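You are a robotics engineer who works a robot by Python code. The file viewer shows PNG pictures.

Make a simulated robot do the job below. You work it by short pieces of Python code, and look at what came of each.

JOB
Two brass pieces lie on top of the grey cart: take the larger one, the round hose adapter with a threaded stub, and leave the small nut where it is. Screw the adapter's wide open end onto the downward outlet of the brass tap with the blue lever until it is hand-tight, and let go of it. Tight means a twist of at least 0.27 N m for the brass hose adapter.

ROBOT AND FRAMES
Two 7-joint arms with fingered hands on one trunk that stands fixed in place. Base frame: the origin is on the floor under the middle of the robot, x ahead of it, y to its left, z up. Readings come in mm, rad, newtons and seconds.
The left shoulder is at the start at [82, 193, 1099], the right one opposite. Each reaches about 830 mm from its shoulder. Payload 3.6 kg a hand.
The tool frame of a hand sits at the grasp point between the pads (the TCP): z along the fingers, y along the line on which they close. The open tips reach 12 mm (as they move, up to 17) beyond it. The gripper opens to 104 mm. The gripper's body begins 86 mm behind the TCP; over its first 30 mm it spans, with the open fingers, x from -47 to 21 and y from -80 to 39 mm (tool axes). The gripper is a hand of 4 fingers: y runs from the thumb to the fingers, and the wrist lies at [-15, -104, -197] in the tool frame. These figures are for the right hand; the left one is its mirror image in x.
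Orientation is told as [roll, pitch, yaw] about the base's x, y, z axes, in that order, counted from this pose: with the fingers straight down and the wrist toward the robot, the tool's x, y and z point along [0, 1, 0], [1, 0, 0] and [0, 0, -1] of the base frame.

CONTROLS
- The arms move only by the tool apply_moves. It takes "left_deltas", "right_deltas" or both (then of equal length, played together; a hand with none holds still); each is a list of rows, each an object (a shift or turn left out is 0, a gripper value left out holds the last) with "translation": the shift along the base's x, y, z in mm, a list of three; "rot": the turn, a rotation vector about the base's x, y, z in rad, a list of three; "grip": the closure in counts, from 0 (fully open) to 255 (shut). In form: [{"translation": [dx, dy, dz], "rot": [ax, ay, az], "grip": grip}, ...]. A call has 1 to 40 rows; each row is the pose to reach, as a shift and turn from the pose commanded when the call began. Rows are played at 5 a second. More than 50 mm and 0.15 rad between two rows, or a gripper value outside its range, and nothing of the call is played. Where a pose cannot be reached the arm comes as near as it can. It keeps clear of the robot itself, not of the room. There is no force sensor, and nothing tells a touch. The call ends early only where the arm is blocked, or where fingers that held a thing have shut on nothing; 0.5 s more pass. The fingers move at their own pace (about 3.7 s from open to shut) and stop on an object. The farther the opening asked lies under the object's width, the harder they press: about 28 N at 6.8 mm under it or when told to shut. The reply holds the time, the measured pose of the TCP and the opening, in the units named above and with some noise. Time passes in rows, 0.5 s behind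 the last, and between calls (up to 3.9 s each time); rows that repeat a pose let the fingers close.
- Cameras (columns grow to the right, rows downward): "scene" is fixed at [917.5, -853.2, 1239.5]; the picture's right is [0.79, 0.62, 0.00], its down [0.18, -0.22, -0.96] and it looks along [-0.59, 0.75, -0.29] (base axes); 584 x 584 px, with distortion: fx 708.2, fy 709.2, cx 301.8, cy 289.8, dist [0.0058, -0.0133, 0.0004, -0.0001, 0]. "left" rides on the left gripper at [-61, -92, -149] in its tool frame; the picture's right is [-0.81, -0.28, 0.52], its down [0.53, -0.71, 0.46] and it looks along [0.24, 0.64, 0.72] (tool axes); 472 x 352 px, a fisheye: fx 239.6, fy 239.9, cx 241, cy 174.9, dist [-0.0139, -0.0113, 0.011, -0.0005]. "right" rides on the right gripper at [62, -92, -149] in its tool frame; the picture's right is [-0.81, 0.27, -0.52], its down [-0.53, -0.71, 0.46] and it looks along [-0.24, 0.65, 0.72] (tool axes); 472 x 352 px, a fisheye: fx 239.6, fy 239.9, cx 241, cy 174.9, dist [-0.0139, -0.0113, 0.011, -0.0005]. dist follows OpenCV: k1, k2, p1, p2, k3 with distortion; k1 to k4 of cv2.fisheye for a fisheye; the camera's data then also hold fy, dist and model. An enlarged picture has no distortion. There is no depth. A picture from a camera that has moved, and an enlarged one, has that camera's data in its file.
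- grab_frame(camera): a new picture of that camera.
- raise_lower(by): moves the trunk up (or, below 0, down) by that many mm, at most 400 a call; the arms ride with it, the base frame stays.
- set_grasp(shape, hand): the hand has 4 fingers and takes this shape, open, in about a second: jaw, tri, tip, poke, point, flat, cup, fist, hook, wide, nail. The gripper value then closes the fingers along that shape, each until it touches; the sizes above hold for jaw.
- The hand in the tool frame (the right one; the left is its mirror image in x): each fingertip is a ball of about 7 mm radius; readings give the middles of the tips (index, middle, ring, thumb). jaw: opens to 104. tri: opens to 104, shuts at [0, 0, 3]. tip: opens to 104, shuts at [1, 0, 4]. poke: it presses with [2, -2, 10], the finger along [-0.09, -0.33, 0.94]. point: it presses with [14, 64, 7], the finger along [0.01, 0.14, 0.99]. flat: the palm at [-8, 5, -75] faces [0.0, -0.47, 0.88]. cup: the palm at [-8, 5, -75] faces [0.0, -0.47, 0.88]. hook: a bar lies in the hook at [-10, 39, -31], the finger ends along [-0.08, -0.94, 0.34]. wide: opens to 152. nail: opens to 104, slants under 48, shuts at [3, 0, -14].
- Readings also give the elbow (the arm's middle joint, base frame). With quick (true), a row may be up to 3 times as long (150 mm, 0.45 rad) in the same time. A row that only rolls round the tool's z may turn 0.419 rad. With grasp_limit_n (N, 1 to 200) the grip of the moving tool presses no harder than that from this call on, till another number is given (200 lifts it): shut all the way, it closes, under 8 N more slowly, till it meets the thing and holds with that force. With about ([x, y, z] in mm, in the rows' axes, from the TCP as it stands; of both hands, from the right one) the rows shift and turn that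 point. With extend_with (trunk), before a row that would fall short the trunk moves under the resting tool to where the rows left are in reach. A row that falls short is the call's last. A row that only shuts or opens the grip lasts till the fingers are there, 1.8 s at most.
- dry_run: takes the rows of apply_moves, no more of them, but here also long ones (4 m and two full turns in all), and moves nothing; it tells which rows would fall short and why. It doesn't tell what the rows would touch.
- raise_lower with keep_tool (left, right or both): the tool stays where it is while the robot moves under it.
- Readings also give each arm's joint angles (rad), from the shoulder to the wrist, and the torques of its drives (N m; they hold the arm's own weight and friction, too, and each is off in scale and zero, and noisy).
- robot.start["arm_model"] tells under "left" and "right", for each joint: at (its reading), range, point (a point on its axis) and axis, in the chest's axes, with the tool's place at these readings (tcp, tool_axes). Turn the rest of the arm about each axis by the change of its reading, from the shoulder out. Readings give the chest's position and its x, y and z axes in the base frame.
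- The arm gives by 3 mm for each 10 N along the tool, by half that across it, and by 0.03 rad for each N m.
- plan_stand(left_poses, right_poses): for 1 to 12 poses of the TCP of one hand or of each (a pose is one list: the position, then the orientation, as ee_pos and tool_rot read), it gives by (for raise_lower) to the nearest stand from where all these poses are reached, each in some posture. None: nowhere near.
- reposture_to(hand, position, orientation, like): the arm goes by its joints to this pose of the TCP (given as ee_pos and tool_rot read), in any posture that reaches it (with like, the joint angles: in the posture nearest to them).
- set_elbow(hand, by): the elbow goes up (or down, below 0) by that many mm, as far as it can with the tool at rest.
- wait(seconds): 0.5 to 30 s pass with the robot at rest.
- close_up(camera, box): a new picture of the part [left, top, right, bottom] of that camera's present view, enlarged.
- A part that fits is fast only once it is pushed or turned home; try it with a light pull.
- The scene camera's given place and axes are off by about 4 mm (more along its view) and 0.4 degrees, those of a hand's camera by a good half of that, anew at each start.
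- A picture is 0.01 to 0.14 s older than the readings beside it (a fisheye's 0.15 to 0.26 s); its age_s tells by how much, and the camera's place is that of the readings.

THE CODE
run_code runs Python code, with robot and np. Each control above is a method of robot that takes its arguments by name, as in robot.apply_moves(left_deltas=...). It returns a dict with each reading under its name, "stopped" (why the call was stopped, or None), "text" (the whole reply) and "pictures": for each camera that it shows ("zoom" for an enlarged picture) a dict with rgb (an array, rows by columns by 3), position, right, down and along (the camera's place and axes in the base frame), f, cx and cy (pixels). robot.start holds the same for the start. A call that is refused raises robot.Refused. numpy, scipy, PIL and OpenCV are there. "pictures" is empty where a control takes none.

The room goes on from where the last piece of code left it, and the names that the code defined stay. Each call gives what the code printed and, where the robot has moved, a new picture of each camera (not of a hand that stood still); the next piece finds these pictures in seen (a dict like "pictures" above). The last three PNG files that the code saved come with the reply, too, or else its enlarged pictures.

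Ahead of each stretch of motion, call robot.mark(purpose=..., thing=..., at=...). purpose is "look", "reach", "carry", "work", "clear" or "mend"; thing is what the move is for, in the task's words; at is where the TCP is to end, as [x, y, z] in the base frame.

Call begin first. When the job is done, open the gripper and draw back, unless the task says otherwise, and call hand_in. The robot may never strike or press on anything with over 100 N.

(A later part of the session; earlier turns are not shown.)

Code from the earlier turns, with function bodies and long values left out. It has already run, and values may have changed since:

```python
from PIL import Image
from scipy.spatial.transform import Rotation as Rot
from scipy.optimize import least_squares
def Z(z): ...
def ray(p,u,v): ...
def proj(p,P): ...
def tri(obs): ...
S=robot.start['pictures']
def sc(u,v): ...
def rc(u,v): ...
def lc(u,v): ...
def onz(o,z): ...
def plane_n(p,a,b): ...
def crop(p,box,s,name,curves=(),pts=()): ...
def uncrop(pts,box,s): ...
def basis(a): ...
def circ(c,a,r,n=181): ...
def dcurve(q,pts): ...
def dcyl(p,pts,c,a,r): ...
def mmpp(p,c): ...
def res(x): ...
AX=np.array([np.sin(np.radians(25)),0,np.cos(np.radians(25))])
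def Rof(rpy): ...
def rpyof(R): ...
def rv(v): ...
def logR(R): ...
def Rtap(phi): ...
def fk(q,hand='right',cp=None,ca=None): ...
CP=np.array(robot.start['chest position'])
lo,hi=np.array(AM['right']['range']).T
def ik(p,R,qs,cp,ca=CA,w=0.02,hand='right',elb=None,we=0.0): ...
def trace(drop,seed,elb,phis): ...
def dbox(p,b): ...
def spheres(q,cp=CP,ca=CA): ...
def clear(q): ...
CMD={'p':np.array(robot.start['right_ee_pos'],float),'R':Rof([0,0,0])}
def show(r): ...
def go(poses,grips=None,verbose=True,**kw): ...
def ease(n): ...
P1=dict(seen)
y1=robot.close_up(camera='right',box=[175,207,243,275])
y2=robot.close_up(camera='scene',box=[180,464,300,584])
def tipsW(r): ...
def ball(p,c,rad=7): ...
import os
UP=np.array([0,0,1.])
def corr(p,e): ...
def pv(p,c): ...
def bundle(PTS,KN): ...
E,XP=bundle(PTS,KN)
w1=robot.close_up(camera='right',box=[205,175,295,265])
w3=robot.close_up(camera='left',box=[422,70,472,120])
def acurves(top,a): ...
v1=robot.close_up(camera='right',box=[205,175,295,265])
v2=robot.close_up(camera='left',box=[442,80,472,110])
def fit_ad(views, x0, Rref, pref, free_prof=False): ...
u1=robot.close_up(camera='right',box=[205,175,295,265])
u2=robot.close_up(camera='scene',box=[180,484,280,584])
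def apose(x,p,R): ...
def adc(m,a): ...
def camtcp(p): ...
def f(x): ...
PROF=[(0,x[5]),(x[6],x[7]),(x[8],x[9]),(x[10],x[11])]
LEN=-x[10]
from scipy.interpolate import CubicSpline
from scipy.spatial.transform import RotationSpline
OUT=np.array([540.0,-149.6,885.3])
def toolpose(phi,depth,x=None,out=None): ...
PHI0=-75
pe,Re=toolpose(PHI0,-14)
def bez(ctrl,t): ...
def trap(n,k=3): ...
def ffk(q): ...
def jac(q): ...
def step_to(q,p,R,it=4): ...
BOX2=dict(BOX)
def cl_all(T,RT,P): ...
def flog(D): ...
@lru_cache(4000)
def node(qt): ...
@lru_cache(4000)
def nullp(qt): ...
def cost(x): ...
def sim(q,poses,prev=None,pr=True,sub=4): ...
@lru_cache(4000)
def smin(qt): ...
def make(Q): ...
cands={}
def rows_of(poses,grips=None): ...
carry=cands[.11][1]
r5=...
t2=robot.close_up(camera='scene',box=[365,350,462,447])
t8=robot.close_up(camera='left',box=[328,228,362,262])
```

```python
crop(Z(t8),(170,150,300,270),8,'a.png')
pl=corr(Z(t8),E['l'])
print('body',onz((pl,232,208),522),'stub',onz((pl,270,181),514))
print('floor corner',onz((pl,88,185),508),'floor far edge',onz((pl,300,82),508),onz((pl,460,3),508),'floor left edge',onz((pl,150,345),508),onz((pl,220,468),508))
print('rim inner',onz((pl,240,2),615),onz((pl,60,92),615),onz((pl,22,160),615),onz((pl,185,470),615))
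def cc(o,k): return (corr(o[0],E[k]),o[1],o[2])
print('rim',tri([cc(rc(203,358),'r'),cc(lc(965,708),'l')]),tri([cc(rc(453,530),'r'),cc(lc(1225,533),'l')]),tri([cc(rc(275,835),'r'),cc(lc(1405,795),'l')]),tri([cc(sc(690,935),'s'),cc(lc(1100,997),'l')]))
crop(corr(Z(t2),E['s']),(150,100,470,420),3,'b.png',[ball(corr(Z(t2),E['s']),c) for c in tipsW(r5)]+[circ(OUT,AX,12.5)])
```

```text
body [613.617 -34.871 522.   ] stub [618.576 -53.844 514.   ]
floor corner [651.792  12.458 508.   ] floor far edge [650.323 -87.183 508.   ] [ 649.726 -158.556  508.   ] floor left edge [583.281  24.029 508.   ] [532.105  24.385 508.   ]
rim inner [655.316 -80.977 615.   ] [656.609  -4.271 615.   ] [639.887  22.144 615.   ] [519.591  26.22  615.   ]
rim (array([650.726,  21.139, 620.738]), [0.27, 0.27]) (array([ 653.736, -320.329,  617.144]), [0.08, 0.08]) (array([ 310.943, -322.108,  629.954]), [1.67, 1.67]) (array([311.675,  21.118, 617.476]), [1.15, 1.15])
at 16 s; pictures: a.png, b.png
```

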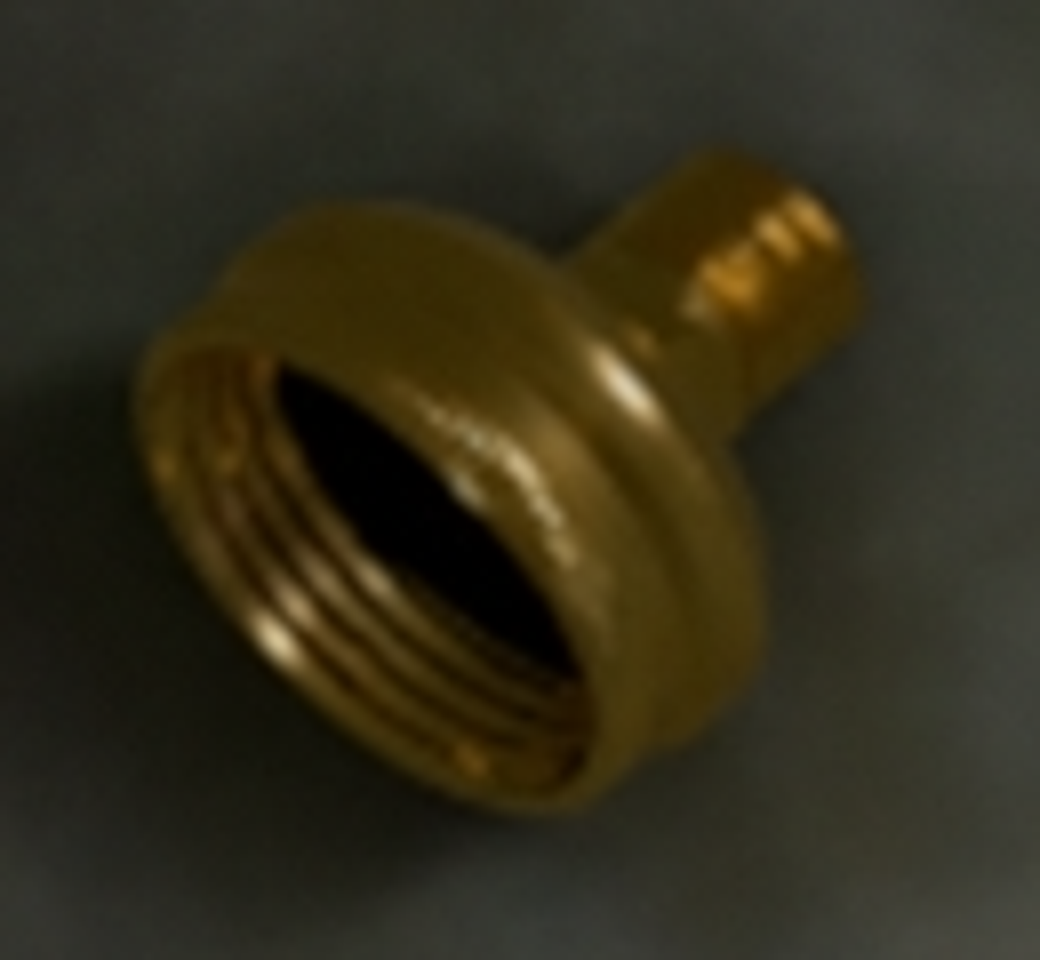

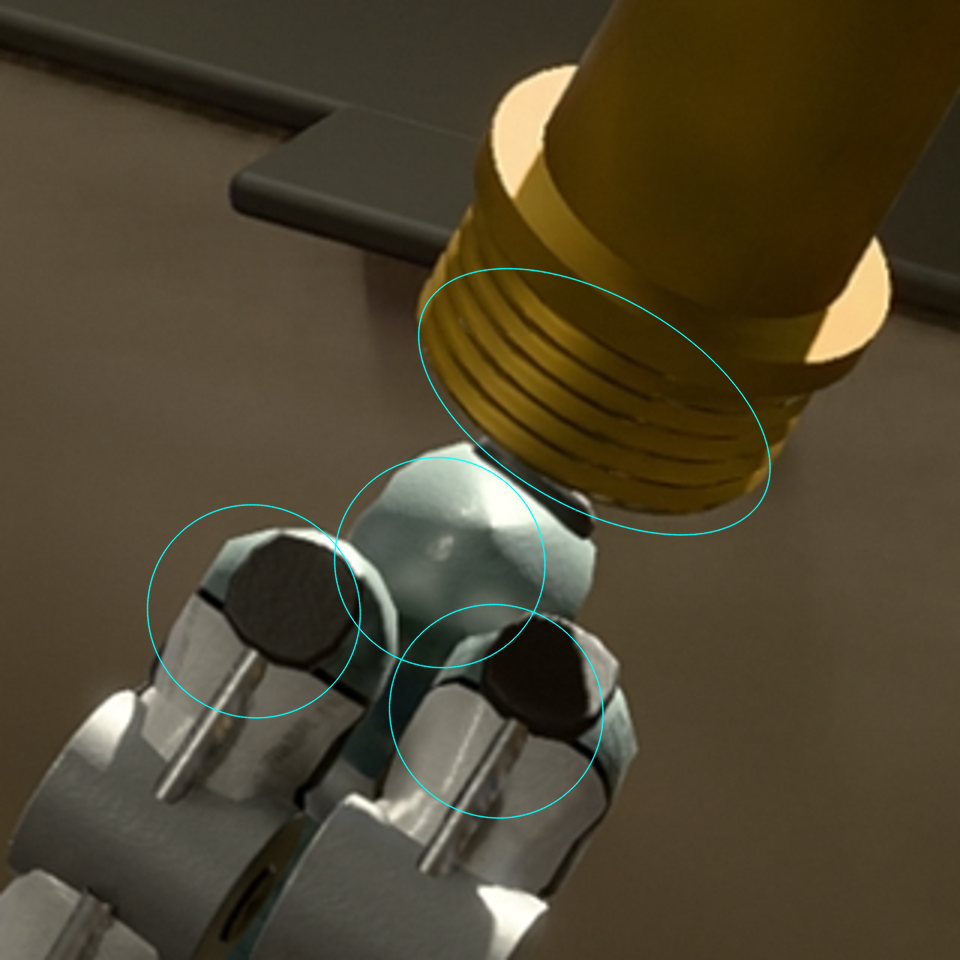

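```python
b=(170,150)
V_t8={3:uncrop([(133,400),(150,350),(200,320),(160,500),(250,640),(380,755),(520,815),(590,795),(615,720)],b,8),0:uncrop([(700,152),(770,165),(830,215),(862,290)],b,8),2:uncrop([(240,255),(330,200),(450,212),(570,275),(720,450),(765,580),(750,690)],b,8)}
def sph(az,el): return np.array([np.cos(az)*np.cos(el),np.sin(az)*np.cos(el),np.sin(el)])
def fit_world(views,x0,prior=None):
    def f(x):
        m=x[:3];a=sph(x[3],x[4]);r=[]
        for k,(p,V) in enumerate(views):
            off=x[5+3*k:8+3*k]
            for i,pts in V.items():
                c=m+off-a*(LEN+PROF[i][0]);r+=list(dcurve(proj(p,circ(c,a,PROF[i][1])),pts)*mmpp(p,c)/.25)
            r+=list(off/(.5+.0015*np.linalg.norm(m-p['position'])))
        return np.r_[r,prior(x) if prior else []]
    s=least_squares(f,np.r_[x0,np.zeros(3*len(views))]);print('mouth',s.x[:3],'az,el',np.degrees(s.x[3:5]),'off',s.x[5:],'rms',np.std(s.fun));return s.x
xw=fit_world([(pl,V_t8)],[611,-28,526,1.83,.43],lambda x:[(x[2]-526)/1])
crop(pl,(170,150,300,270),6,'a.png',adc(xw[:3]+xw[5:8],sph(*xw[3:5])))
def ontool(p,uv,tcp,R,xt):
    o,d=ray(p,*uv);o=R.T@(o-tcp);d=R.T@d;return (o+d*(xt-o[0])/d[0]).round(1)
ps=corr(Z(y2),E['s']);t_,R_=camtcp(Z(y1))
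print('open54 middle DIP',ontool(ps,(394,510),t_,R_,-17.5),'PIP',ontool(ps,(433,379),t_,R_,-19),'MCP',ontool(ps,(367,38),t_,R_,-11),'ringPIP',ontool(ps,(182,367),t_,R_,-39),'ringDIP',ontool(ps,(81,260),t_,R_,-35),'thumbIP',ontool(ps,(52,228),t_,R_,-9))
ps=corr(Z(u2),E['s']);t_,R_=camtcp(Z(u1))
print('open22 middle DIP',ontool(ps,(398,499),t_,R_,-17.5),'PIP',ontool(ps,(462,370),t_,R_,-19),'ringPIP',ontool(ps,(181,322),t_,R_,-39))
ps=corr(Z(w3),E['l']);t_,R_=camtcp(Z(w1))
print('open46 index DIP',ontool(ps,(322.5,343),t_,R_,16),'PIP',ontool(ps,(333.6,308.5),t_,R_,19))
ps=corr(Z(v2),E['l']);t_,R_=camtcp(Z(v1))
print('open22 index DIP',ontool(ps,(316,420),t_,R_,16),'PIP',ontool(ps,(322,364),t_,R_,19))
X,e=tri([(ps,316,420),(corr(Z(v1),E['r']),174,31)]);print(R_.T@(X-t_),e)
```

```text
mouth [611.734 -27.51  525.712] az,el [110.433  31.143] off [-0.     0.    -0.904] rms 1.7596624301327617
open54 middle DIP [-17.5  46.7  -8.4] PIP [-19.   56.7 -36.8] MCP [-11.   38.1 -82.8] ringPIP [-39.   24.8 -36.2] ringDIP [-35.   -0.6 -41.6] thumbIP [ -9.  -36.7 -18.6]
open22 middle DIP [-17.5  36.4  -6.6] PIP [-19.   49.8 -33.3] ringPIP [-39.   20.2 -38.6]
open46 index DIP [16.  38.3 -9.2] PIP [ 19.   42.1 -35.3]
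open22 index DIP [16.  26.5 -5.6] PIP [ 19.   33.8 -31.5]
[16.445 26.516 -6.832] [0.57, 0.57]
at 16 s; pictures: a.png
```

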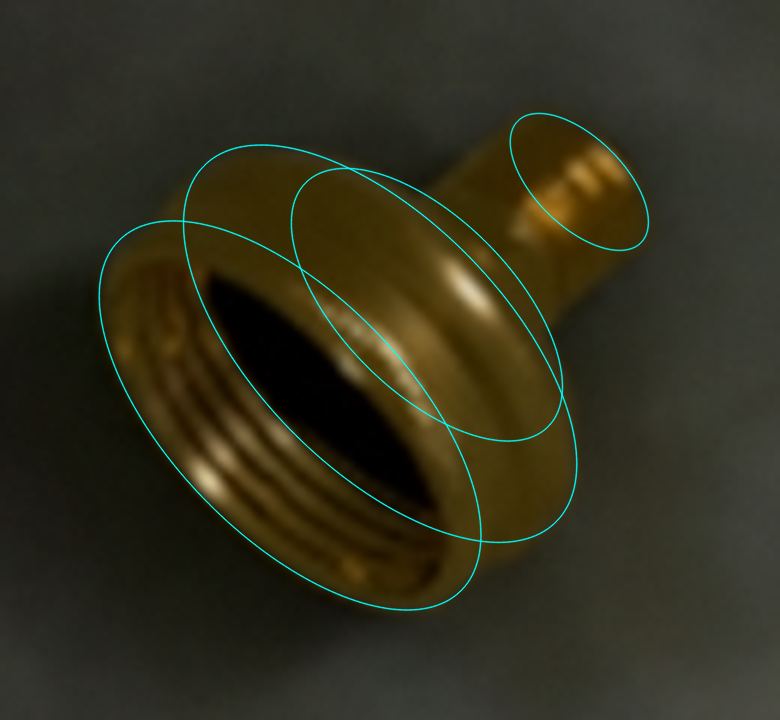

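```python
print('pose err now',logR(Rof(r5['right_tool_rot'])@Re.T))
BOX2.update(rim1=([300,-335,0],[318,35,625]),rim2=([300,-335,0],[668,-315,625]),rim3=([300,21,0],[668,36,622]),rim4=([650,-335,0],[668,36,622]),floor=([300,-335,0],[668,36,508]),
  valve=([618,-170,745],[700,-108,848]),tap=([526,-165,878],[700,-134,965]),cbox=([355,38,695],[515,140,806]))
BL=np.array([b[0] for b in BOX2.values()],float);BH=np.array([b[1] for b in BOX2.values()],float);BN=list(BOX2)
def Rpick(az,lean,pitch):
    az,lean,pitch=np.radians([az,lean,pitch]);R=Rof([0,0,az]);R=rv(R[:,1]*lean)@R
    return rv(-R[:,0]*pitch)@R
Rp=Rpick(20,8,16);print(Rp.T)
AM0=xw[:3].copy();AA0=sph(xw[3],np.radians(28));BC=AM0-6*AA0
pp=BC-Rp@[.5,0,3.3];print('axis in tool',Rp.T@AA0,'tcp',pp)
qn=np.array(r5['right_joint angles'])
for seed in ([1,.1,-.9,.9,1.2,-.4,-1],[1,.1,-.9,.9,-1.7,.4,2],[1,.3,-.9,.9,1.2,-.4,-1]):
    q,e1,e2,P=ik(pp,Rp,np.array(seed),CP,w=.005,elb=np.array([230,-270,830]),we=.001);print(q,round(e1,1),P[3].round(),P[5].round())
def Rside(psi,at):
    # psi=0: the wrist lies toward the robot; at: adapter axis in the tool frame
    at=np.array(at)/np.linalg.norm(at);w=np.array([15,104,197.]);w-=at*(w@at);w/=np.linalg.norm(w)
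    e=np.array([AX[2],0,-AX[0]])
    return rv(AX*np.radians(psi))@np.stack([AX,e,np.cross(AX,e)],1)@np.stack([at,w,np.cross(at,w)],0)
at0=Rp.T@AA0
for rng_ in (range(0,-91,-15),range(0,136,15)):
    q=np.array([.7,.7,-.8,2.3,1.4,-1.2,.5])
    for psi in rng_:
        R=Rside(psi,at0);q,e1,e2,P=ik(OUT-6*AX-R@[.5,0,3.3],R,q,CP,w=.01,elb=np.array([150,-380,850]),we=.0005)
        cl=cl_all(*ffk(q)[:3]);cl[:3,BN.index('tap')]=999
        print(psi,q,round(e1,1),P[3].round(),P[5].round(),BN[cl.min(0).argmin()],cl.min().round())
```

```text
pose err now [ 0.002 -0.006  0.   ]
[[-0.339  0.931  0.139]
 [ 0.916  0.293  0.273]
 [ 0.213  0.22  -0.952]]
axis in tool [ 0.94   0.088 -0.331] tcp [613.049 -33.666 525.967]
[ 1.127  0.166 -0.942  0.742  0.361 -0.138  0.458] 0.0 [ 261. -221.  843.] [ 480. -122.  683.]
[ 1.135  0.171 -0.97   0.742  0.314 -0.134  0.531] 0.0 [ 262. -223.  845.] [ 480. -122.  683.]
[ 1.127  0.166 -0.942  0.742  0.361 -0.138  0.458] 0.0 [ 261. -221.  843.] [ 480. -122.  683.]
0 [ 0.961  0.564 -0.55   2.341  0.006 -1.715  2.079] 0.0 [ 208. -347.  857.] [ 354. -151. 1012.] tap 12.0
-15 [ 1.088  0.448 -0.749  2.262 -0.262 -1.994  2.162] 0.0 [ 244. -311.  858.] [ 360.  -93. 1009.] tap 8.0
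-30 [ 0.961  0.081 -0.62   2.1   -0.825 -1.997  1.874] 0.0 [ 223. -202.  819.] [ 380.  -39. 1000.] tap 6.0
-45 [ 0.965 -0.115 -0.584  1.876 -1.173 -1.997  1.876] 0.0 [ 223. -142.  824.] [412.   7. 985.] tap 5.0
-60 [ 1.002 -0.29  -0.481  1.603 -1.462 -1.997  1.969] 0.0 [229. -91. 842.] [454.  42. 966.] tap 8.0
-75 [ 1.05  -0.391 -0.348  1.364 -1.672 -1.997  2.109] 8.2 [238. -65. 859.] [489.  55. 939.] tap 9.0
-90 [ 1.071 -0.391 -0.277  1.245 -1.793 -1.997  2.198] 27.6 [244. -67. 862.] [506.  45. 911.] tap 7.0
0 [ 0.961  0.564 -0.55   2.341  0.006 -1.715  2.079] 0.0 [ 208. -347.  857.] [ 354. -151. 1012.] tap 12.0
15 [ 0.829  0.629 -0.317  2.322  0.322 -1.423  1.894] 0.0 [ 175. -370.  857.] [ 361. -208. 1009.] tap 16.0
30 [ 0.758  0.637 -0.13   2.208  0.698 -1.216  1.587] 0.0 [ 157. -376.  856.] [ 381. -262. 1000.] tap 14.0
45 [ 0.778  0.629 -0.045  2.02   1.098 -1.147  1.222] 0.0 [ 163. -376.  857.] [ 414. -308.  985.] tap 9.0
60 [ 0.874  0.624 -0.058  1.776  1.453 -1.2    0.874] 0.0 [ 186. -374.  865.] [ 456. -343.  965.] tap -0.0
75 [ 1.027  0.61  -0.149  1.483  1.731 -1.341  0.574] 0.0 [ 222. -368.  880.] [ 504. -365.  942.] tap -11.0
90 [ 1.228  0.563 -0.293  1.127  1.925 -1.548  0.309] 0.0 [ 268. -353.  904.] [ 557. -372.  918.] tap -19.0
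105 [ 1.503  0.437 -0.472  0.597  2.013 -1.836  0.004] 0.0 [ 329. -313.  948.] [ 609. -364.  894.] tap -18.0
120 [ 1.76   0.348 -1.484  0.194  2.841 -1.993 -0.316] 19.5 [ 364. -272.  989.] [ 625. -345.  886.] tap -26.0
135 [ 1.76   0.391 -1.502  0.366  2.852 -1.997 -0.347] 43.0 [ 361. -285.  989.] [ 629. -322.  888.] tap -23.0
at 16 s; pictures: none, as the robot has not moved
```

```python
BOX2.pop('tap',None)
BOX2.update(tap=([527,-164,880],[560,-135,905]),tap2=([536,-162,900],[580,-138,950]),tap3=([575,-169,922],[700,-131,985]),lever=([588,-162,975],[614,-70,992]),
  valve=([640,-168,745],[700,-130,848]),spipe=([620,-120,750],[690,-108,782]))
BL=np.array([b[0] for b in BOX2.values()],float);BH=np.array([b[1] for b in BOX2.values()],float);BN=list(BOX2)
HS=np.array([[1,27,4,8],[0,-27,3,8],[3,36,-9,9],[6,40,-35,10],[0,-31,-19,10],[-11,28,-38,10],[-30,25,-36,10],[-25,-3,-45,15],[5,-40,-60,20],[-11,25,-85,32],[-12,-15,-100,42],[-15,-55,-135,45],[62,-92,-149,26],[-15,-104,-197,55]],float)
RAD=np.r_[HS[:,3],72,50,62];node.cache_clear()
def Rpick(a,lean,pitch):
    lean,pitch=np.radians([lean,pitch]);y=np.cross(a,UP);y/=np.linalg.norm(y);y=rv(-a*pitch)@y
    z=-UP+y*y[2];z/=np.linalg.norm(z);return rv(y*lean)@np.stack([np.cross(y,z),y,z],1)
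for lean in (0,10,20,30):
  for pitch in (14,20):
    R=Rpick(AA0,lean,pitch);pp=BC-R@[.5,0,3.3];c=pp+HS[:,:3]@R.T
    q,e1,e2,P=ik(pp,R,np.array([1.127,0.166,-0.942,0.742,0.361,-0.138,0.458]),CP,w=.005,elb=np.array([230,-270,830]),we=.001)
    print(lean,pitch,'axis',(R.T@AA0).round(2),'wall gap',(650.3-c[:,0]-HS[:,3]+1)[[0,2,3,5,6,9]].round(1),'thumb floor',round(c[1,2]-7-508,1),'cam',c[12].round(),q.round(2))
def plan(qs,pt,Rt,qt,N=16,margin=45,endm=10,startm=10,extra=None,wT=110,init=None):
    def cost(x):
        Q=np.vstack([qs,x.reshape(-1,7)]);r=[];Ts=[];Rs=[]
        for i,q in enumerate(Q):
            T,RT,cl,P=node(tuple(q));Ts.append(T);Rs.append(RT)
            m=min(margin,startm+12*i,endm+12*(N-i))
            r.append(np.maximum(0,m-cl).max(0)/15);r.append([max(0,P[3][1]+260-max(0,P[3][0]-130))/50])
        Ts=np.array(Ts);W=np.array([flog(Rs[i+1]@Rs[i].T) for i in range(N)]);D=np.diff(Q,axis=0)
        nl=[nullp(tuple((Q[i]+Q[i+1])/2))@D[i] for i in range(N)]
        return np.r_[np.concatenate(r),D.ravel()*.8,np.diff(Ts,axis=0).ravel()/wT,W.ravel()*1.4,np.diff(Ts,2,axis=0).ravel()/50,np.diff(W,axis=0).ravel()*2,
            np.ravel(nl)*20,(Ts[-1]-pt)/2,flog(Rs[-1]@Rt.T)*50,extra(Q,Ts) if extra else []]
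    x0=(np.linspace(qs,qt,N+1) if init is None else init)[1:]
    s=least_squares(cost,np.clip(x0,lo+.101,hi-.101).ravel(),bounds=(np.tile(lo+.1,N),np.tile(hi-.1,N)),max_nfev=200)
    print('plan cost',s.cost);return np.vstack([qs,s.x.reshape(-1,7)])
def resample(Q,pt,Rt,vmax=32,k=3):
    Tk=np.array([ffk(q)[0] for q in Q]);Rk=np.array([ffk(q)[1] for q in Q]);Tk[0]=CMD['p'];Rk[0]=CMD['R'];Tk[-1]=pt;Rk[-1]=Rt
    sk=np.r_[0,np.cumsum([((np.linalg.norm(logR(Rk[i+1]@Rk[i].T))/.143)**4+(np.linalg.norm(Tk[i+1]-Tk[i])/vmax)**4)**.25 for i in range(len(Q)-1)])];L=sk[-1];sk/=L
    RS=RotationSpline(sk,Rot.from_matrix(Rk));TS=CubicSpline(sk,Tk)
    return [(TS(t),RS(t).as_matrix()) for t in trap(int(np.ceil(L))+k,k)]
def sim(q,poses,prev=None,pr=True,sub=6):
    prev=prev or (CMD['p'],CMD['R']);q=np.array(q)
    for (p,R) in poses:
        w=logR(R@prev[1].T)
        for k in range(1,sub+1): q,e=step_to(q,prev[0]+(p-prev[0])*k/sub,rv(w*k/sub)@prev[1])
        T,RT,cl,P=node(tuple(q));i,j=np.unravel_index(cl.argmin(),cl.shape)
        if pr: print(p.round(),round(np.linalg.norm(p-prev[0])),round(np.linalg.norm(w),3),q.round(2),round(e,1),P[3].round(),i,BN[j],cl.min().round())
        prev=(p,R)
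    return q
```

```text
0 14 axis [ 0.88 -0.   -0.48] wall gap [ 4.1 -2.3 -1.   7.   4.9 -2.4] thumb floor 2.4 cam [480.  -2. 652.] [ 1.14  0.14 -1.02  0.81 -0.17 -0.4   1.  ]
0 20 axis [ 0.87  0.   -0.49] wall gap [ 4.3 -0.9  2.6 11.6 10.3  6.4] thumb floor 0.0 cam [471.   3. 640.] [ 1.13  0.15 -1.09  0.82 -0.52 -0.42  1.41]
10 14 axis [ 0.95  0.   -0.32] wall gap [ 4.1 -2.8 -2.5  4.8  2.2 -6.7] thumb floor 2.3 cam [485. -29. 660.] [ 1.14  0.16 -0.94  0.75  0.32 -0.22  0.57]
10 20 axis [ 0.94  0.   -0.33] wall gap [ 4.4 -1.2  1.5  9.5  7.3  2.5] thumb floor -0.1 cam [473. -24. 648.] [ 1.11  0.18 -1.01  0.78 -0.43 -0.19  1.38]
20 14 axis [ 0.99 -0.   -0.15] wall gap [  4.2  -3.3  -4.3   2.5  -0.5 -11.4] thumb floor 2.2 cam [491. -57. 664.] [ 1.17  0.14 -0.88  0.58 -1.45  0.2   2.4 ]
20 20 axis [ 0.99  0.   -0.17] wall gap [ 4.4 -1.7  0.   7.2  4.3 -1.9] thumb floor -0.2 cam [478. -52. 652.] [ 1.14  0.17 -0.97  0.63 -0.51  0.07  1.54]
30 14 axis [ 1.   -0.    0.02] wall gap [  4.2  -3.9  -6.2   0.1  -3.1 -16.2] thumb floor 2.1 cam [498. -84. 662.] [ 1.35  0.06 -1.61  0.2   0.2   0.45  1.55]
30 20 axis [ 1.   -0.    0.01] wall gap [ 4.5 -2.2 -1.8  4.7  1.3 -6.8] thumb floor -0.2 cam [483. -80. 650.] [ 1.28  0.06 -1.32  0.2   0.15  0.47  1.32]
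at 16 s; pictures: none, as the robot has not moved
```

```python
Rp=Rpick(AA0,10,17);pp=BC-Rp@[.5,0,3.3];PREP=pp+[-20,-5,42]
qt,*_=ik(PREP,Rp,np.array([1.127,0.166,-0.942,0.742,0.361,-0.138,0.458]),CP);print(qt)
Q3=plan(qn,PREP,Rp,qt,extra=lambda Q,T:3*np.maximum(0,Q[1:,5]+.4))
down=resample(Q3,PREP,Rp);print(len(down));sim(qn,down)
print(robot.dry_run(right_deltas=rows_of(down+[(pp,Rp)]))['text'])
```

```text
[ 0.951  0.241 -0.733  1.161  0.142 -0.427  0.578]
plan cost 1.740185478612256
33
[ 526. -151.  861.] 4 0.034 [ 1.02  0.09 -0.97  0.95 -1.75 -1.86 -1.81] 0.0 [ 234. -198.  825.] 1 tap 8.0
[ 527. -155.  855.] 7 0.069 [ 1.01  0.1  -0.97  0.98 -1.73 -1.84 -1.76] 0.0 [ 229. -202.  822.] 1 tap 11.0
[ 528. -161.  846.] 11 0.103 [ 0.98  0.13 -0.97  1.03 -1.69 -1.79 -1.69] 0.0 [ 222. -209.  819.] 1 tap 17.0
[ 530. -168.  835.] 13 0.138 [ 0.95  0.16 -0.97  1.1  -1.64 -1.72 -1.61] 0.0 [ 212. -219.  815.] 1 tap 26.0
[ 531. -174.  824.] 13 0.138 [ 0.92  0.19 -0.97  1.17 -1.59 -1.66 -1.52] 0.0 [ 203. -229.  812.] 13 cbox 33.0
[ 534. -180.  814.] 12 0.139 [ 0.89  0.23 -0.97  1.24 -1.54 -1.59 -1.44] 0.0 [ 195. -240.  810.] 13 cbox 38.0
[ 536. -185.  804.] 11 0.139 [ 0.87  0.26 -0.97  1.31 -1.49 -1.53 -1.36] 0.0 [ 187. -250.  809.] 13 cbox 43.0
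[ 538. -188.  793.] 11 0.138 [ 0.85  0.28 -0.96  1.35 -1.44 -1.47 -1.27] 0.0 [ 182. -255.  809.] 13 rim1 45.0
[ 540. -189.  782.] 11 0.139 [ 0.83  0.28 -0.95  1.39 -1.39 -1.43 -1.18] 0.0 [ 177. -258.  808.] 13 cbox 46.0
[ 542. -189.  771.] 11 0.139 [ 0.82  0.29 -0.94  1.42 -1.34 -1.38 -1.09] 0.0 [ 173. -260.  807.] 13 cbox 46.0
[ 544. -188.  760.] 11 0.139 [ 0.8   0.29 -0.93  1.46 -1.29 -1.34 -1.01] 0.0 [ 169. -261.  806.] 13 cbox 45.0
[ 546. -186.  749.] 11 0.139 [ 0.79  0.29 -0.91  1.49 -1.24 -1.29 -0.93] 0.0 [ 166. -262.  805.] 13 cbox 45.0
[ 548. -184.  739.] 11 0.139 [ 0.78  0.29 -0.89  1.52 -1.18 -1.25 -0.85] 0.0 [ 162. -262.  804.] 13 cbox 45.0
[ 550. -180.  728.] 12 0.139 [ 0.77  0.29 -0.87  1.54 -1.13 -1.2  -0.77] 0.0 [ 159. -261.  803.] 13 cbox 45.0
[ 552. -175.  717.] 12 0.139 [ 0.75  0.28 -0.84  1.56 -1.07 -1.16 -0.7 ] 0.0 [ 157. -259.  802.] 13 cbox 45.0
[ 554. -170.  707.] 12 0.138 [ 0.75  0.27 -0.82  1.58 -1.01 -1.12 -0.63] 0.0 [ 155. -257.  801.] 13 cbox 45.0
[ 556. -163.  696.] 12 0.138 [ 0.74  0.26 -0.79  1.59 -0.95 -1.08 -0.57] 0.0 [ 153. -254.  800.] 13 cbox 45.0
[ 558. -157.  686.] 12 0.138 [ 0.73  0.25 -0.75  1.6  -0.88 -1.04 -0.51] 0.0 [ 152. -251.  799.] 13 cbox 47.0
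[ 560. -149.  676.] 13 0.138 [ 0.73  0.24 -0.72  1.61 -0.81 -1.   -0.45] 0.0 [ 151. -247.  798.] 13 cbox 49.0
[ 561. -142.  666.] 13 0.138 [ 0.72  0.22 -0.69  1.61 -0.73 -0.96 -0.4 ] 0.0 [ 150. -245.  798.] 13 cbox 52.0
[ 563. -134.  656.] 13 0.138 [ 0.72  0.21 -0.65  1.61 -0.65 -0.92 -0.35] 0.0 [ 150. -242.  797.] 13 cbox 56.0
[ 565. -126.  647.] 13 0.138 [ 0.72  0.2  -0.62  1.6  -0.56 -0.88 -0.31] 0.0 [ 151. -239.  797.] 0 rim4 59.0
[ 567. -117.  637.] 13 0.138 [ 0.72  0.19 -0.59  1.59 -0.47 -0.84 -0.27] 0.0 [ 152. -237.  797.] 0 rim4 55.0
[ 569. -109.  628.] 13 0.138 [ 0.73  0.18 -0.56  1.57 -0.37 -0.81 -0.23] 0.0 [ 155. -235.  797.] 0 rim4 52.0
[ 572. -100.  620.] 13 0.138 [ 0.73  0.17 -0.52  1.54 -0.28 -0.77 -0.19] 0.0 [ 157. -232.  797.] 2 rim4 48.0
[574. -91. 611.] 13 0.138 [ 0.74  0.16 -0.5   1.5  -0.19 -0.73 -0.15] 0.0 [ 161. -228.  798.] 2 rim4 44.0
[577. -82. 603.] 13 0.138 [ 0.76  0.14 -0.47  1.46 -0.1  -0.69 -0.12] 0.0 [ 165. -224.  799.] 2 rim4 39.0
[581. -72. 595.] 13 0.138 [ 0.77  0.12 -0.44  1.4  -0.01 -0.65 -0.08] 0.0 [ 170. -219.  800.] 2 rim4 34.0
[584. -63. 587.] 13 0.138 [ 0.79  0.1  -0.41  1.34  0.07 -0.6  -0.04] 0.0 [ 176. -214.  801.] 2 rim4 29.0
[588. -53. 579.] 13 0.138 [ 0.81  0.08 -0.39  1.27  0.15 -0.56 -0.01] 0.0 [ 181. -208.  802.] 2 rim4 24.0
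[590. -46. 574.] 10 0.104 [ 0.82  0.07 -0.37  1.22  0.21 -0.52  0.02] 0.0 [ 185. -203.  803.] 2 rim4 20.0
[592. -41. 570.] 6 0.069 [ 0.83  0.06 -0.36  1.18  0.26 -0.49  0.03] 0.0 [ 188. -201.  804.] 2 rim4 18.0
[593. -39. 568.] 3 0.035 [ 0.84  0.05 -0.36  1.16  0.28 -0.48  0.04] 0.0 [ 190. -199.  805.] 2 rim4 17.0
every row is in reach
right fingertips at the last pose, as now bent (base frame): [[619.0, -23.0, 526.0], [621.0, -40.0, 523.0], [601.0, -72.0, 574.0], [608.0, -34.0, 522.0]]
at 16 s; pictures: scene
```

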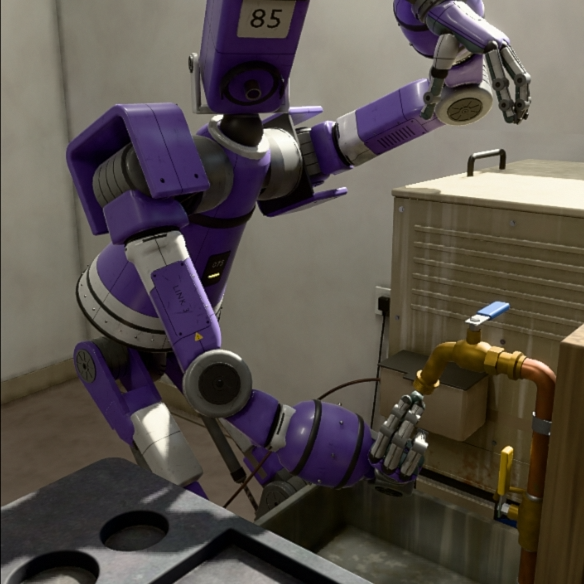

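```python
robot.mark(purpose='mend',thing='brass hose adapter',at=[float(v) for v in pp])
r=robot.set_grasp(shape='tip',hand='right');show(r)
r6=go(down,list(np.minimum(158,np.arange(1,len(down)+1)*10)))
s1=robot.close_up(camera='right',box=[170,150,300,280])
s2=robot.close_up(camera='left',box=[315,210,385,280])
```

```text
t 17.2 stopped None
  right_ee_pos [526.1, -149.6, 864.6]
  right_tool_rot [2.755, 0.135, -1.341]
  right_opening 92.8
  right_fingertips [[0.4, 56.8, 3.5], [-8.3, -6.2, -44.0], [-24.9, -6.7, -56.4], [-0.2, -56.4, 3.3]]
  right_joint angles [1.031, 0.091, -0.969, 0.937, -1.763, -1.876, -1.833]
  right_joint torques [9.15, -2.09, 2.07, 5.31, -0.89, -0.26, -0.03]
  right_elbow [236.9, -196.6, 826.5]
  chest position [65.2, -0.7, 1109.7]
t 24.3 stopped None
  right_ee_pos [593.5, -38.8, 566.9]
  right_tool_rot [0.173, -0.26, 0.21]
  right_opening 39.6
  right_fingertips [[-0.4, 27.2, 4.2], [-9.3, -4.2, -46.7], [-25.1, -7.1, -54.5], [0.5, -27.3, 3.4]]
  right_joint angles [0.864, 0.11, -0.457, 1.159, 0.25, -0.463, 0.185]
  right_joint torques [9.08, -1.68, 1.77, 7.73, 0.03, 0.86, 0.06]
  right_elbow [196.4, -214.2, 810.2]
  chest position [65.3, -0.7, 1109.4]
at 24 s; pictures: scene, right, 090_zoom.png, 091_zoom.png
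```

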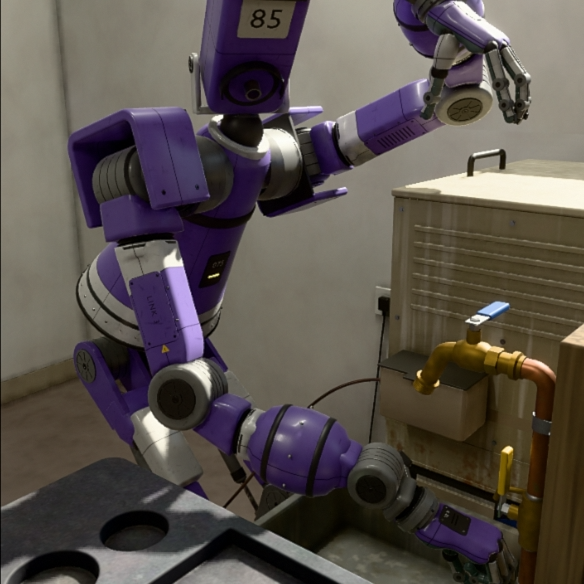

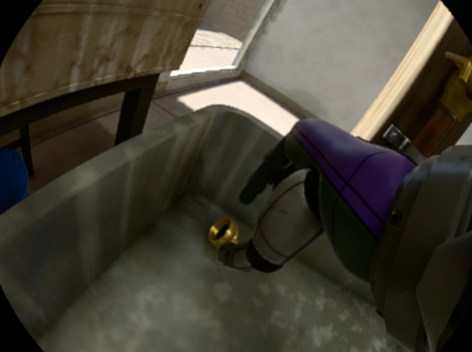

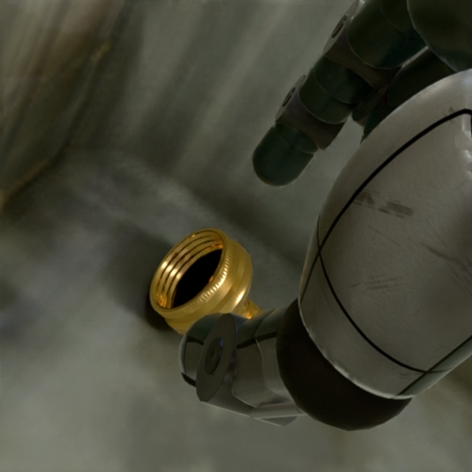

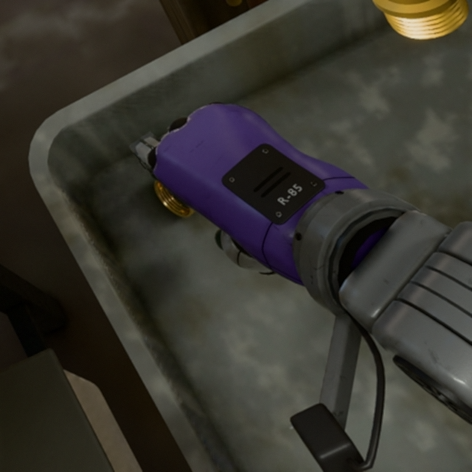

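```python
s3=robot.close_up(camera='right',box=[192,200,256,264])
s4=robot.close_up(camera='right',box=[150,90,290,230])
pr=corr(Z(s3),E['r']);crop(pr,(100,100,380,380),4,'a.png')
crop(pr,(100,100,380,380),3,'b.png',adc(AM0,AA0))
p4=corr(Z(s4),E['r']);p4=dict(p4);p4['rgb']=np.clip(p4['rgb'].astype(float)*1.8,0,255).astype(np.uint8)
crop(p4,(0,0,472,472),2,'c.png',[np.array([[500,24,508],[650.3,24,508],[650.3,-200,508]]),np.array([[500,26,618],[655,26,618],[655,-200,618]])]+[ball(p4,c) for c in tipsW(r6)[[0]]])
print(camtcp(Z(s3))[0],PREP,logR(camtcp(Z(s3))[1]@Rp.T))
```

```text
[594.217 -37.967 566.599] [593.012 -38.689 567.951] [ 0.002  0.002 -0.005]
at 24 s; pictures: a.png, b.png, c.png
```

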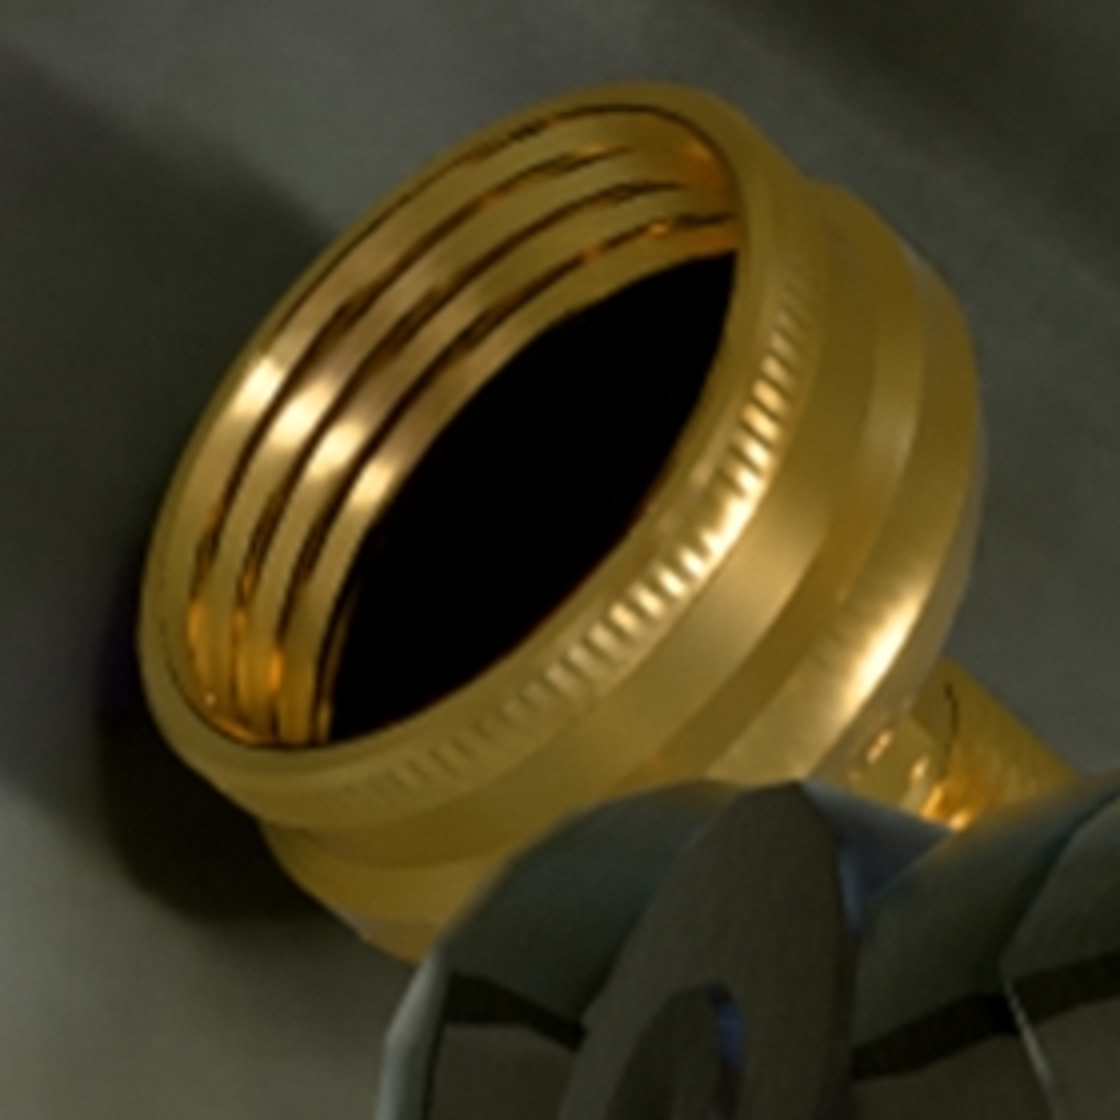

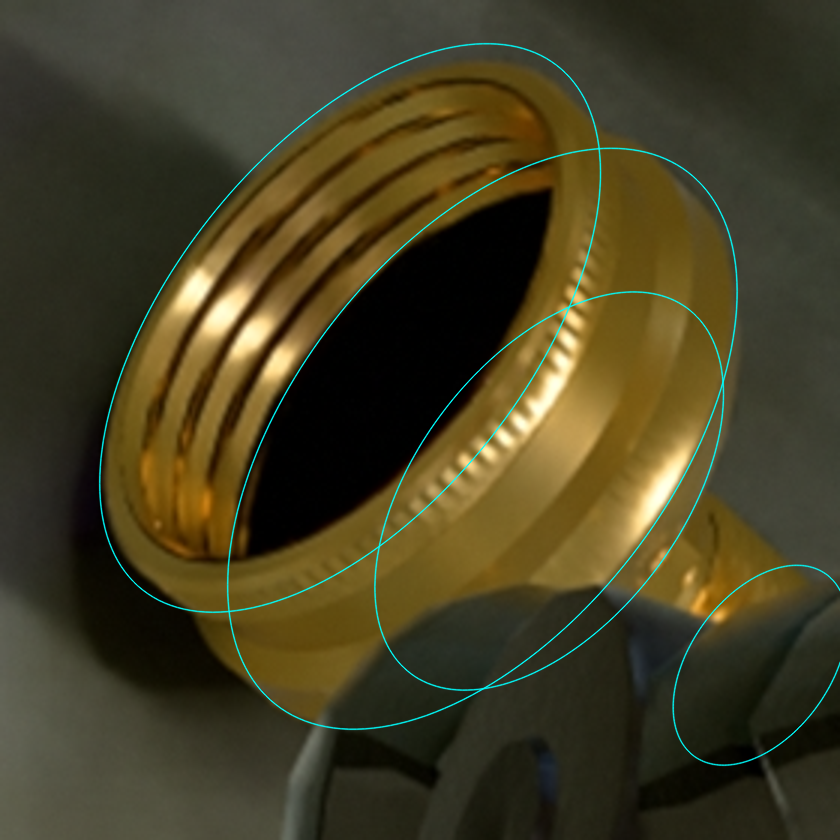

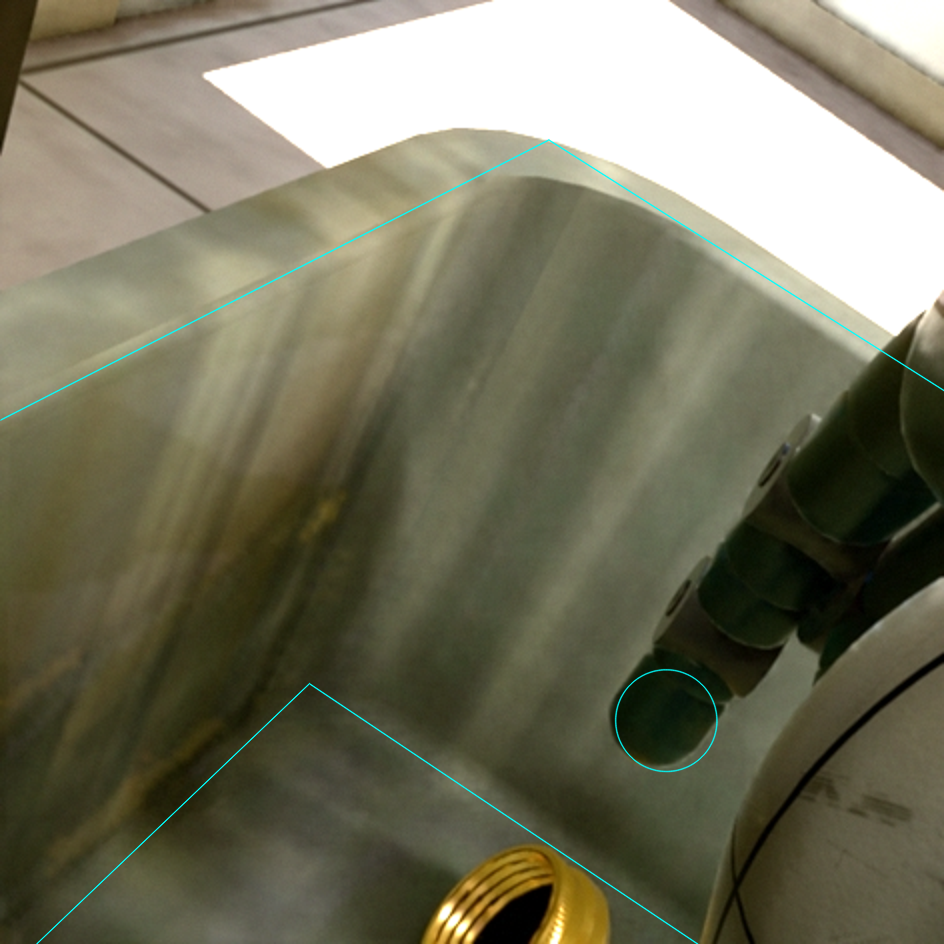

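```python
b=(100,100)
INNER=uncrop([(600,107),(680,125),(730,175),(738,260),(700,400),(620,545),(520,645),(400,722),(300,747),(230,730),(192,670),(470,160),(540,122)],b,4)
OUTER=uncrop([(640,80),(720,100),(540,97),(420,170),(300,290),(200,425),(145,560),(140,650),(170,740)],b,4)
BANDF=uncrop([(300,845),(400,866),(500,850),(660,750),(760,645),(830,520),(875,380),(868,260)],b,4)
BANDB=uncrop([(345,915),(440,918),(710,770),(810,660),(880,540),(920,400),(918,280)],b,4)
def f(x):
    m=x[:3];a=sph(x[3],x[4]);r=[]
    for pts,h,rad in ((INNER,x[12],x[5]),(OUTER,0,x[6]),(BANDF,x[7],x[8]),(BANDB,x[13],x[8])):
        r+=list(dcurve(proj(pr,circ(m-a*h,a,rad)),pts)*mmpp(pr,m)/.15)
    r+=list(dcyl(pr,uncrop([(945,657),(1000,705),(1075,772)],b,4),m,a,5.35)/.2)
    for i,pts in V_t8.items():
        c=m+x[9:12]-a*(LEN+PROF[i][0]);r+=list(dcurve(proj(pl,circ(c,a,PROF[i][1] if i!=3 else x[6]+.2)),pts)*mmpp(pl,c)/.6)
    return np.r_[r,x[9:12]/1.8,(x[8]-15.25)/.15]
s=least_squares(f,np.r_[AM0,xw[3],.5,13,14.5,7,15.3,0,0,0,0,9.5]);x=s.x
print(x,np.degrees(x[3:5]),np.std(s.fun),np.sqrt(np.diag(np.linalg.inv(s.jac.T@s.jac)))[:5])
AM1=x[:3].copy();AA1=sph(x[3],x[4]);XB=x.copy()
cs=[circ(AM1-AA1*h,AA1,r_) for h,r_ in ((x[12],x[5]),(0,x[6]),(x[7],x[8]),(x[13],x[8]),(31.5,5.35))]
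print('lowest',[c[:,2].min().round(1) for c in cs])
crop(pr,(100,100,400,400),3,'a.png',cs)
# far wall floor edge from two cameras
n1=plane_n(p4,(200,352),(330,440));n2=plane_n(pl,(88,185),(460,3))
print('floor edge',np.linalg.solve(np.array([n1,n2,[0,1,0]]),[n1@p4['position'],n2@pl['position'],-25]))
n1=plane_n(p4,(330,108),(435,180));n2=plane_n(pl,(240,2),(60,92))
print('rim edge',np.linalg.solve(np.array([n1,n2,[0,1,0]]),[n1@p4['position'],n2@pl['position'],-25]))
t_,R_=camtcp(Z(s4))
for xt in (7,9,11):print(ontool(p4,(340,300),t_,R_,xt),ontool(p4,(385,233),t_,R_,xt+5))
```

```text
[614.912 -27.48  522.115   1.913   0.508  12.84   14.53    4.737  14.969  -2.438   0.228  -0.216  -0.457   7.195] [109.614  29.086] 1.1479203947898498 [1.406 0.149 1.568 0.007 0.006]
lowest [np.float64(511.1), np.float64(509.4), np.float64(506.7), np.float64(505.5), np.float64(502.1)]
floor edge [648.53  -25.    517.534]
rim edge [656.044 -25.    615.626]
[ 7.  36.9 -7.1] [ 12.   39.7 -33.8]
[  9.   32.3 -12.2] [ 14.   34.5 -38.3]
[ 11.   27.6 -17.3] [ 16.   29.3 -42.9]
at 24 s; pictures: a.png
```

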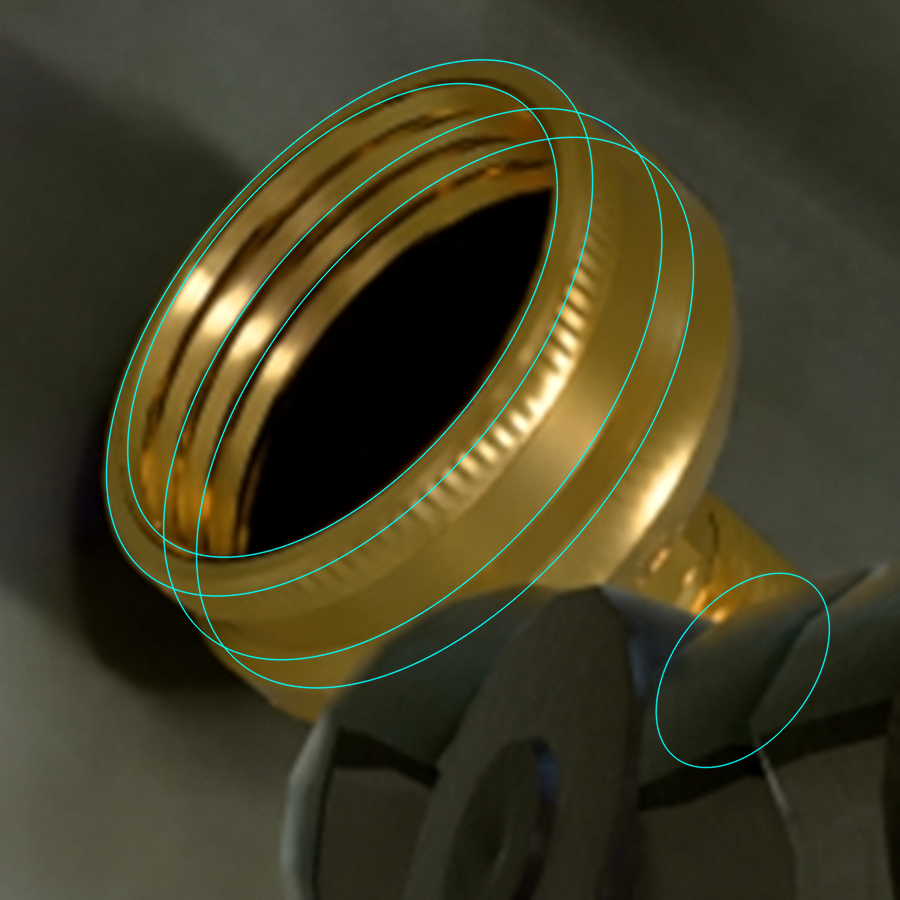

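```python
print(sorted(os.listdir('.')))
k1=robot.close_up(camera='scene',box=[410,480,514,584])
k2=robot.close_up(camera='left',box=[336,220,384,268])
def bright(p,g=1.8):
    p=dict(p);p['rgb']=(255*(p['rgb']/255.)**(1/g)).astype(np.uint8);return p
crop(bright(Z(k1)),(100,100,400,400),3,'a.png');crop(bright(Z(k2)),(80,100,400,400),3,'b.png')
crop(S['scene'],(70,70,140,130),12,'c.png');A_=np.array(Image.open('c.png'));crop(P1['scene'],(165,378,235,438),12,'c.png')
Image.fromarray(np.hstack([A_,np.array(Image.open('c.png'))])).save('c.png')
```

```text
['.link', '.mark', '.new', '.shown', 'a.png', 'b.png', 'big_left.png', 'big_right.png', 'big_scene.png', 'c.png', 'now.json', 'pics', 'printed.txt']
at 24 s; pictures: a.png, b.png, c.png
```

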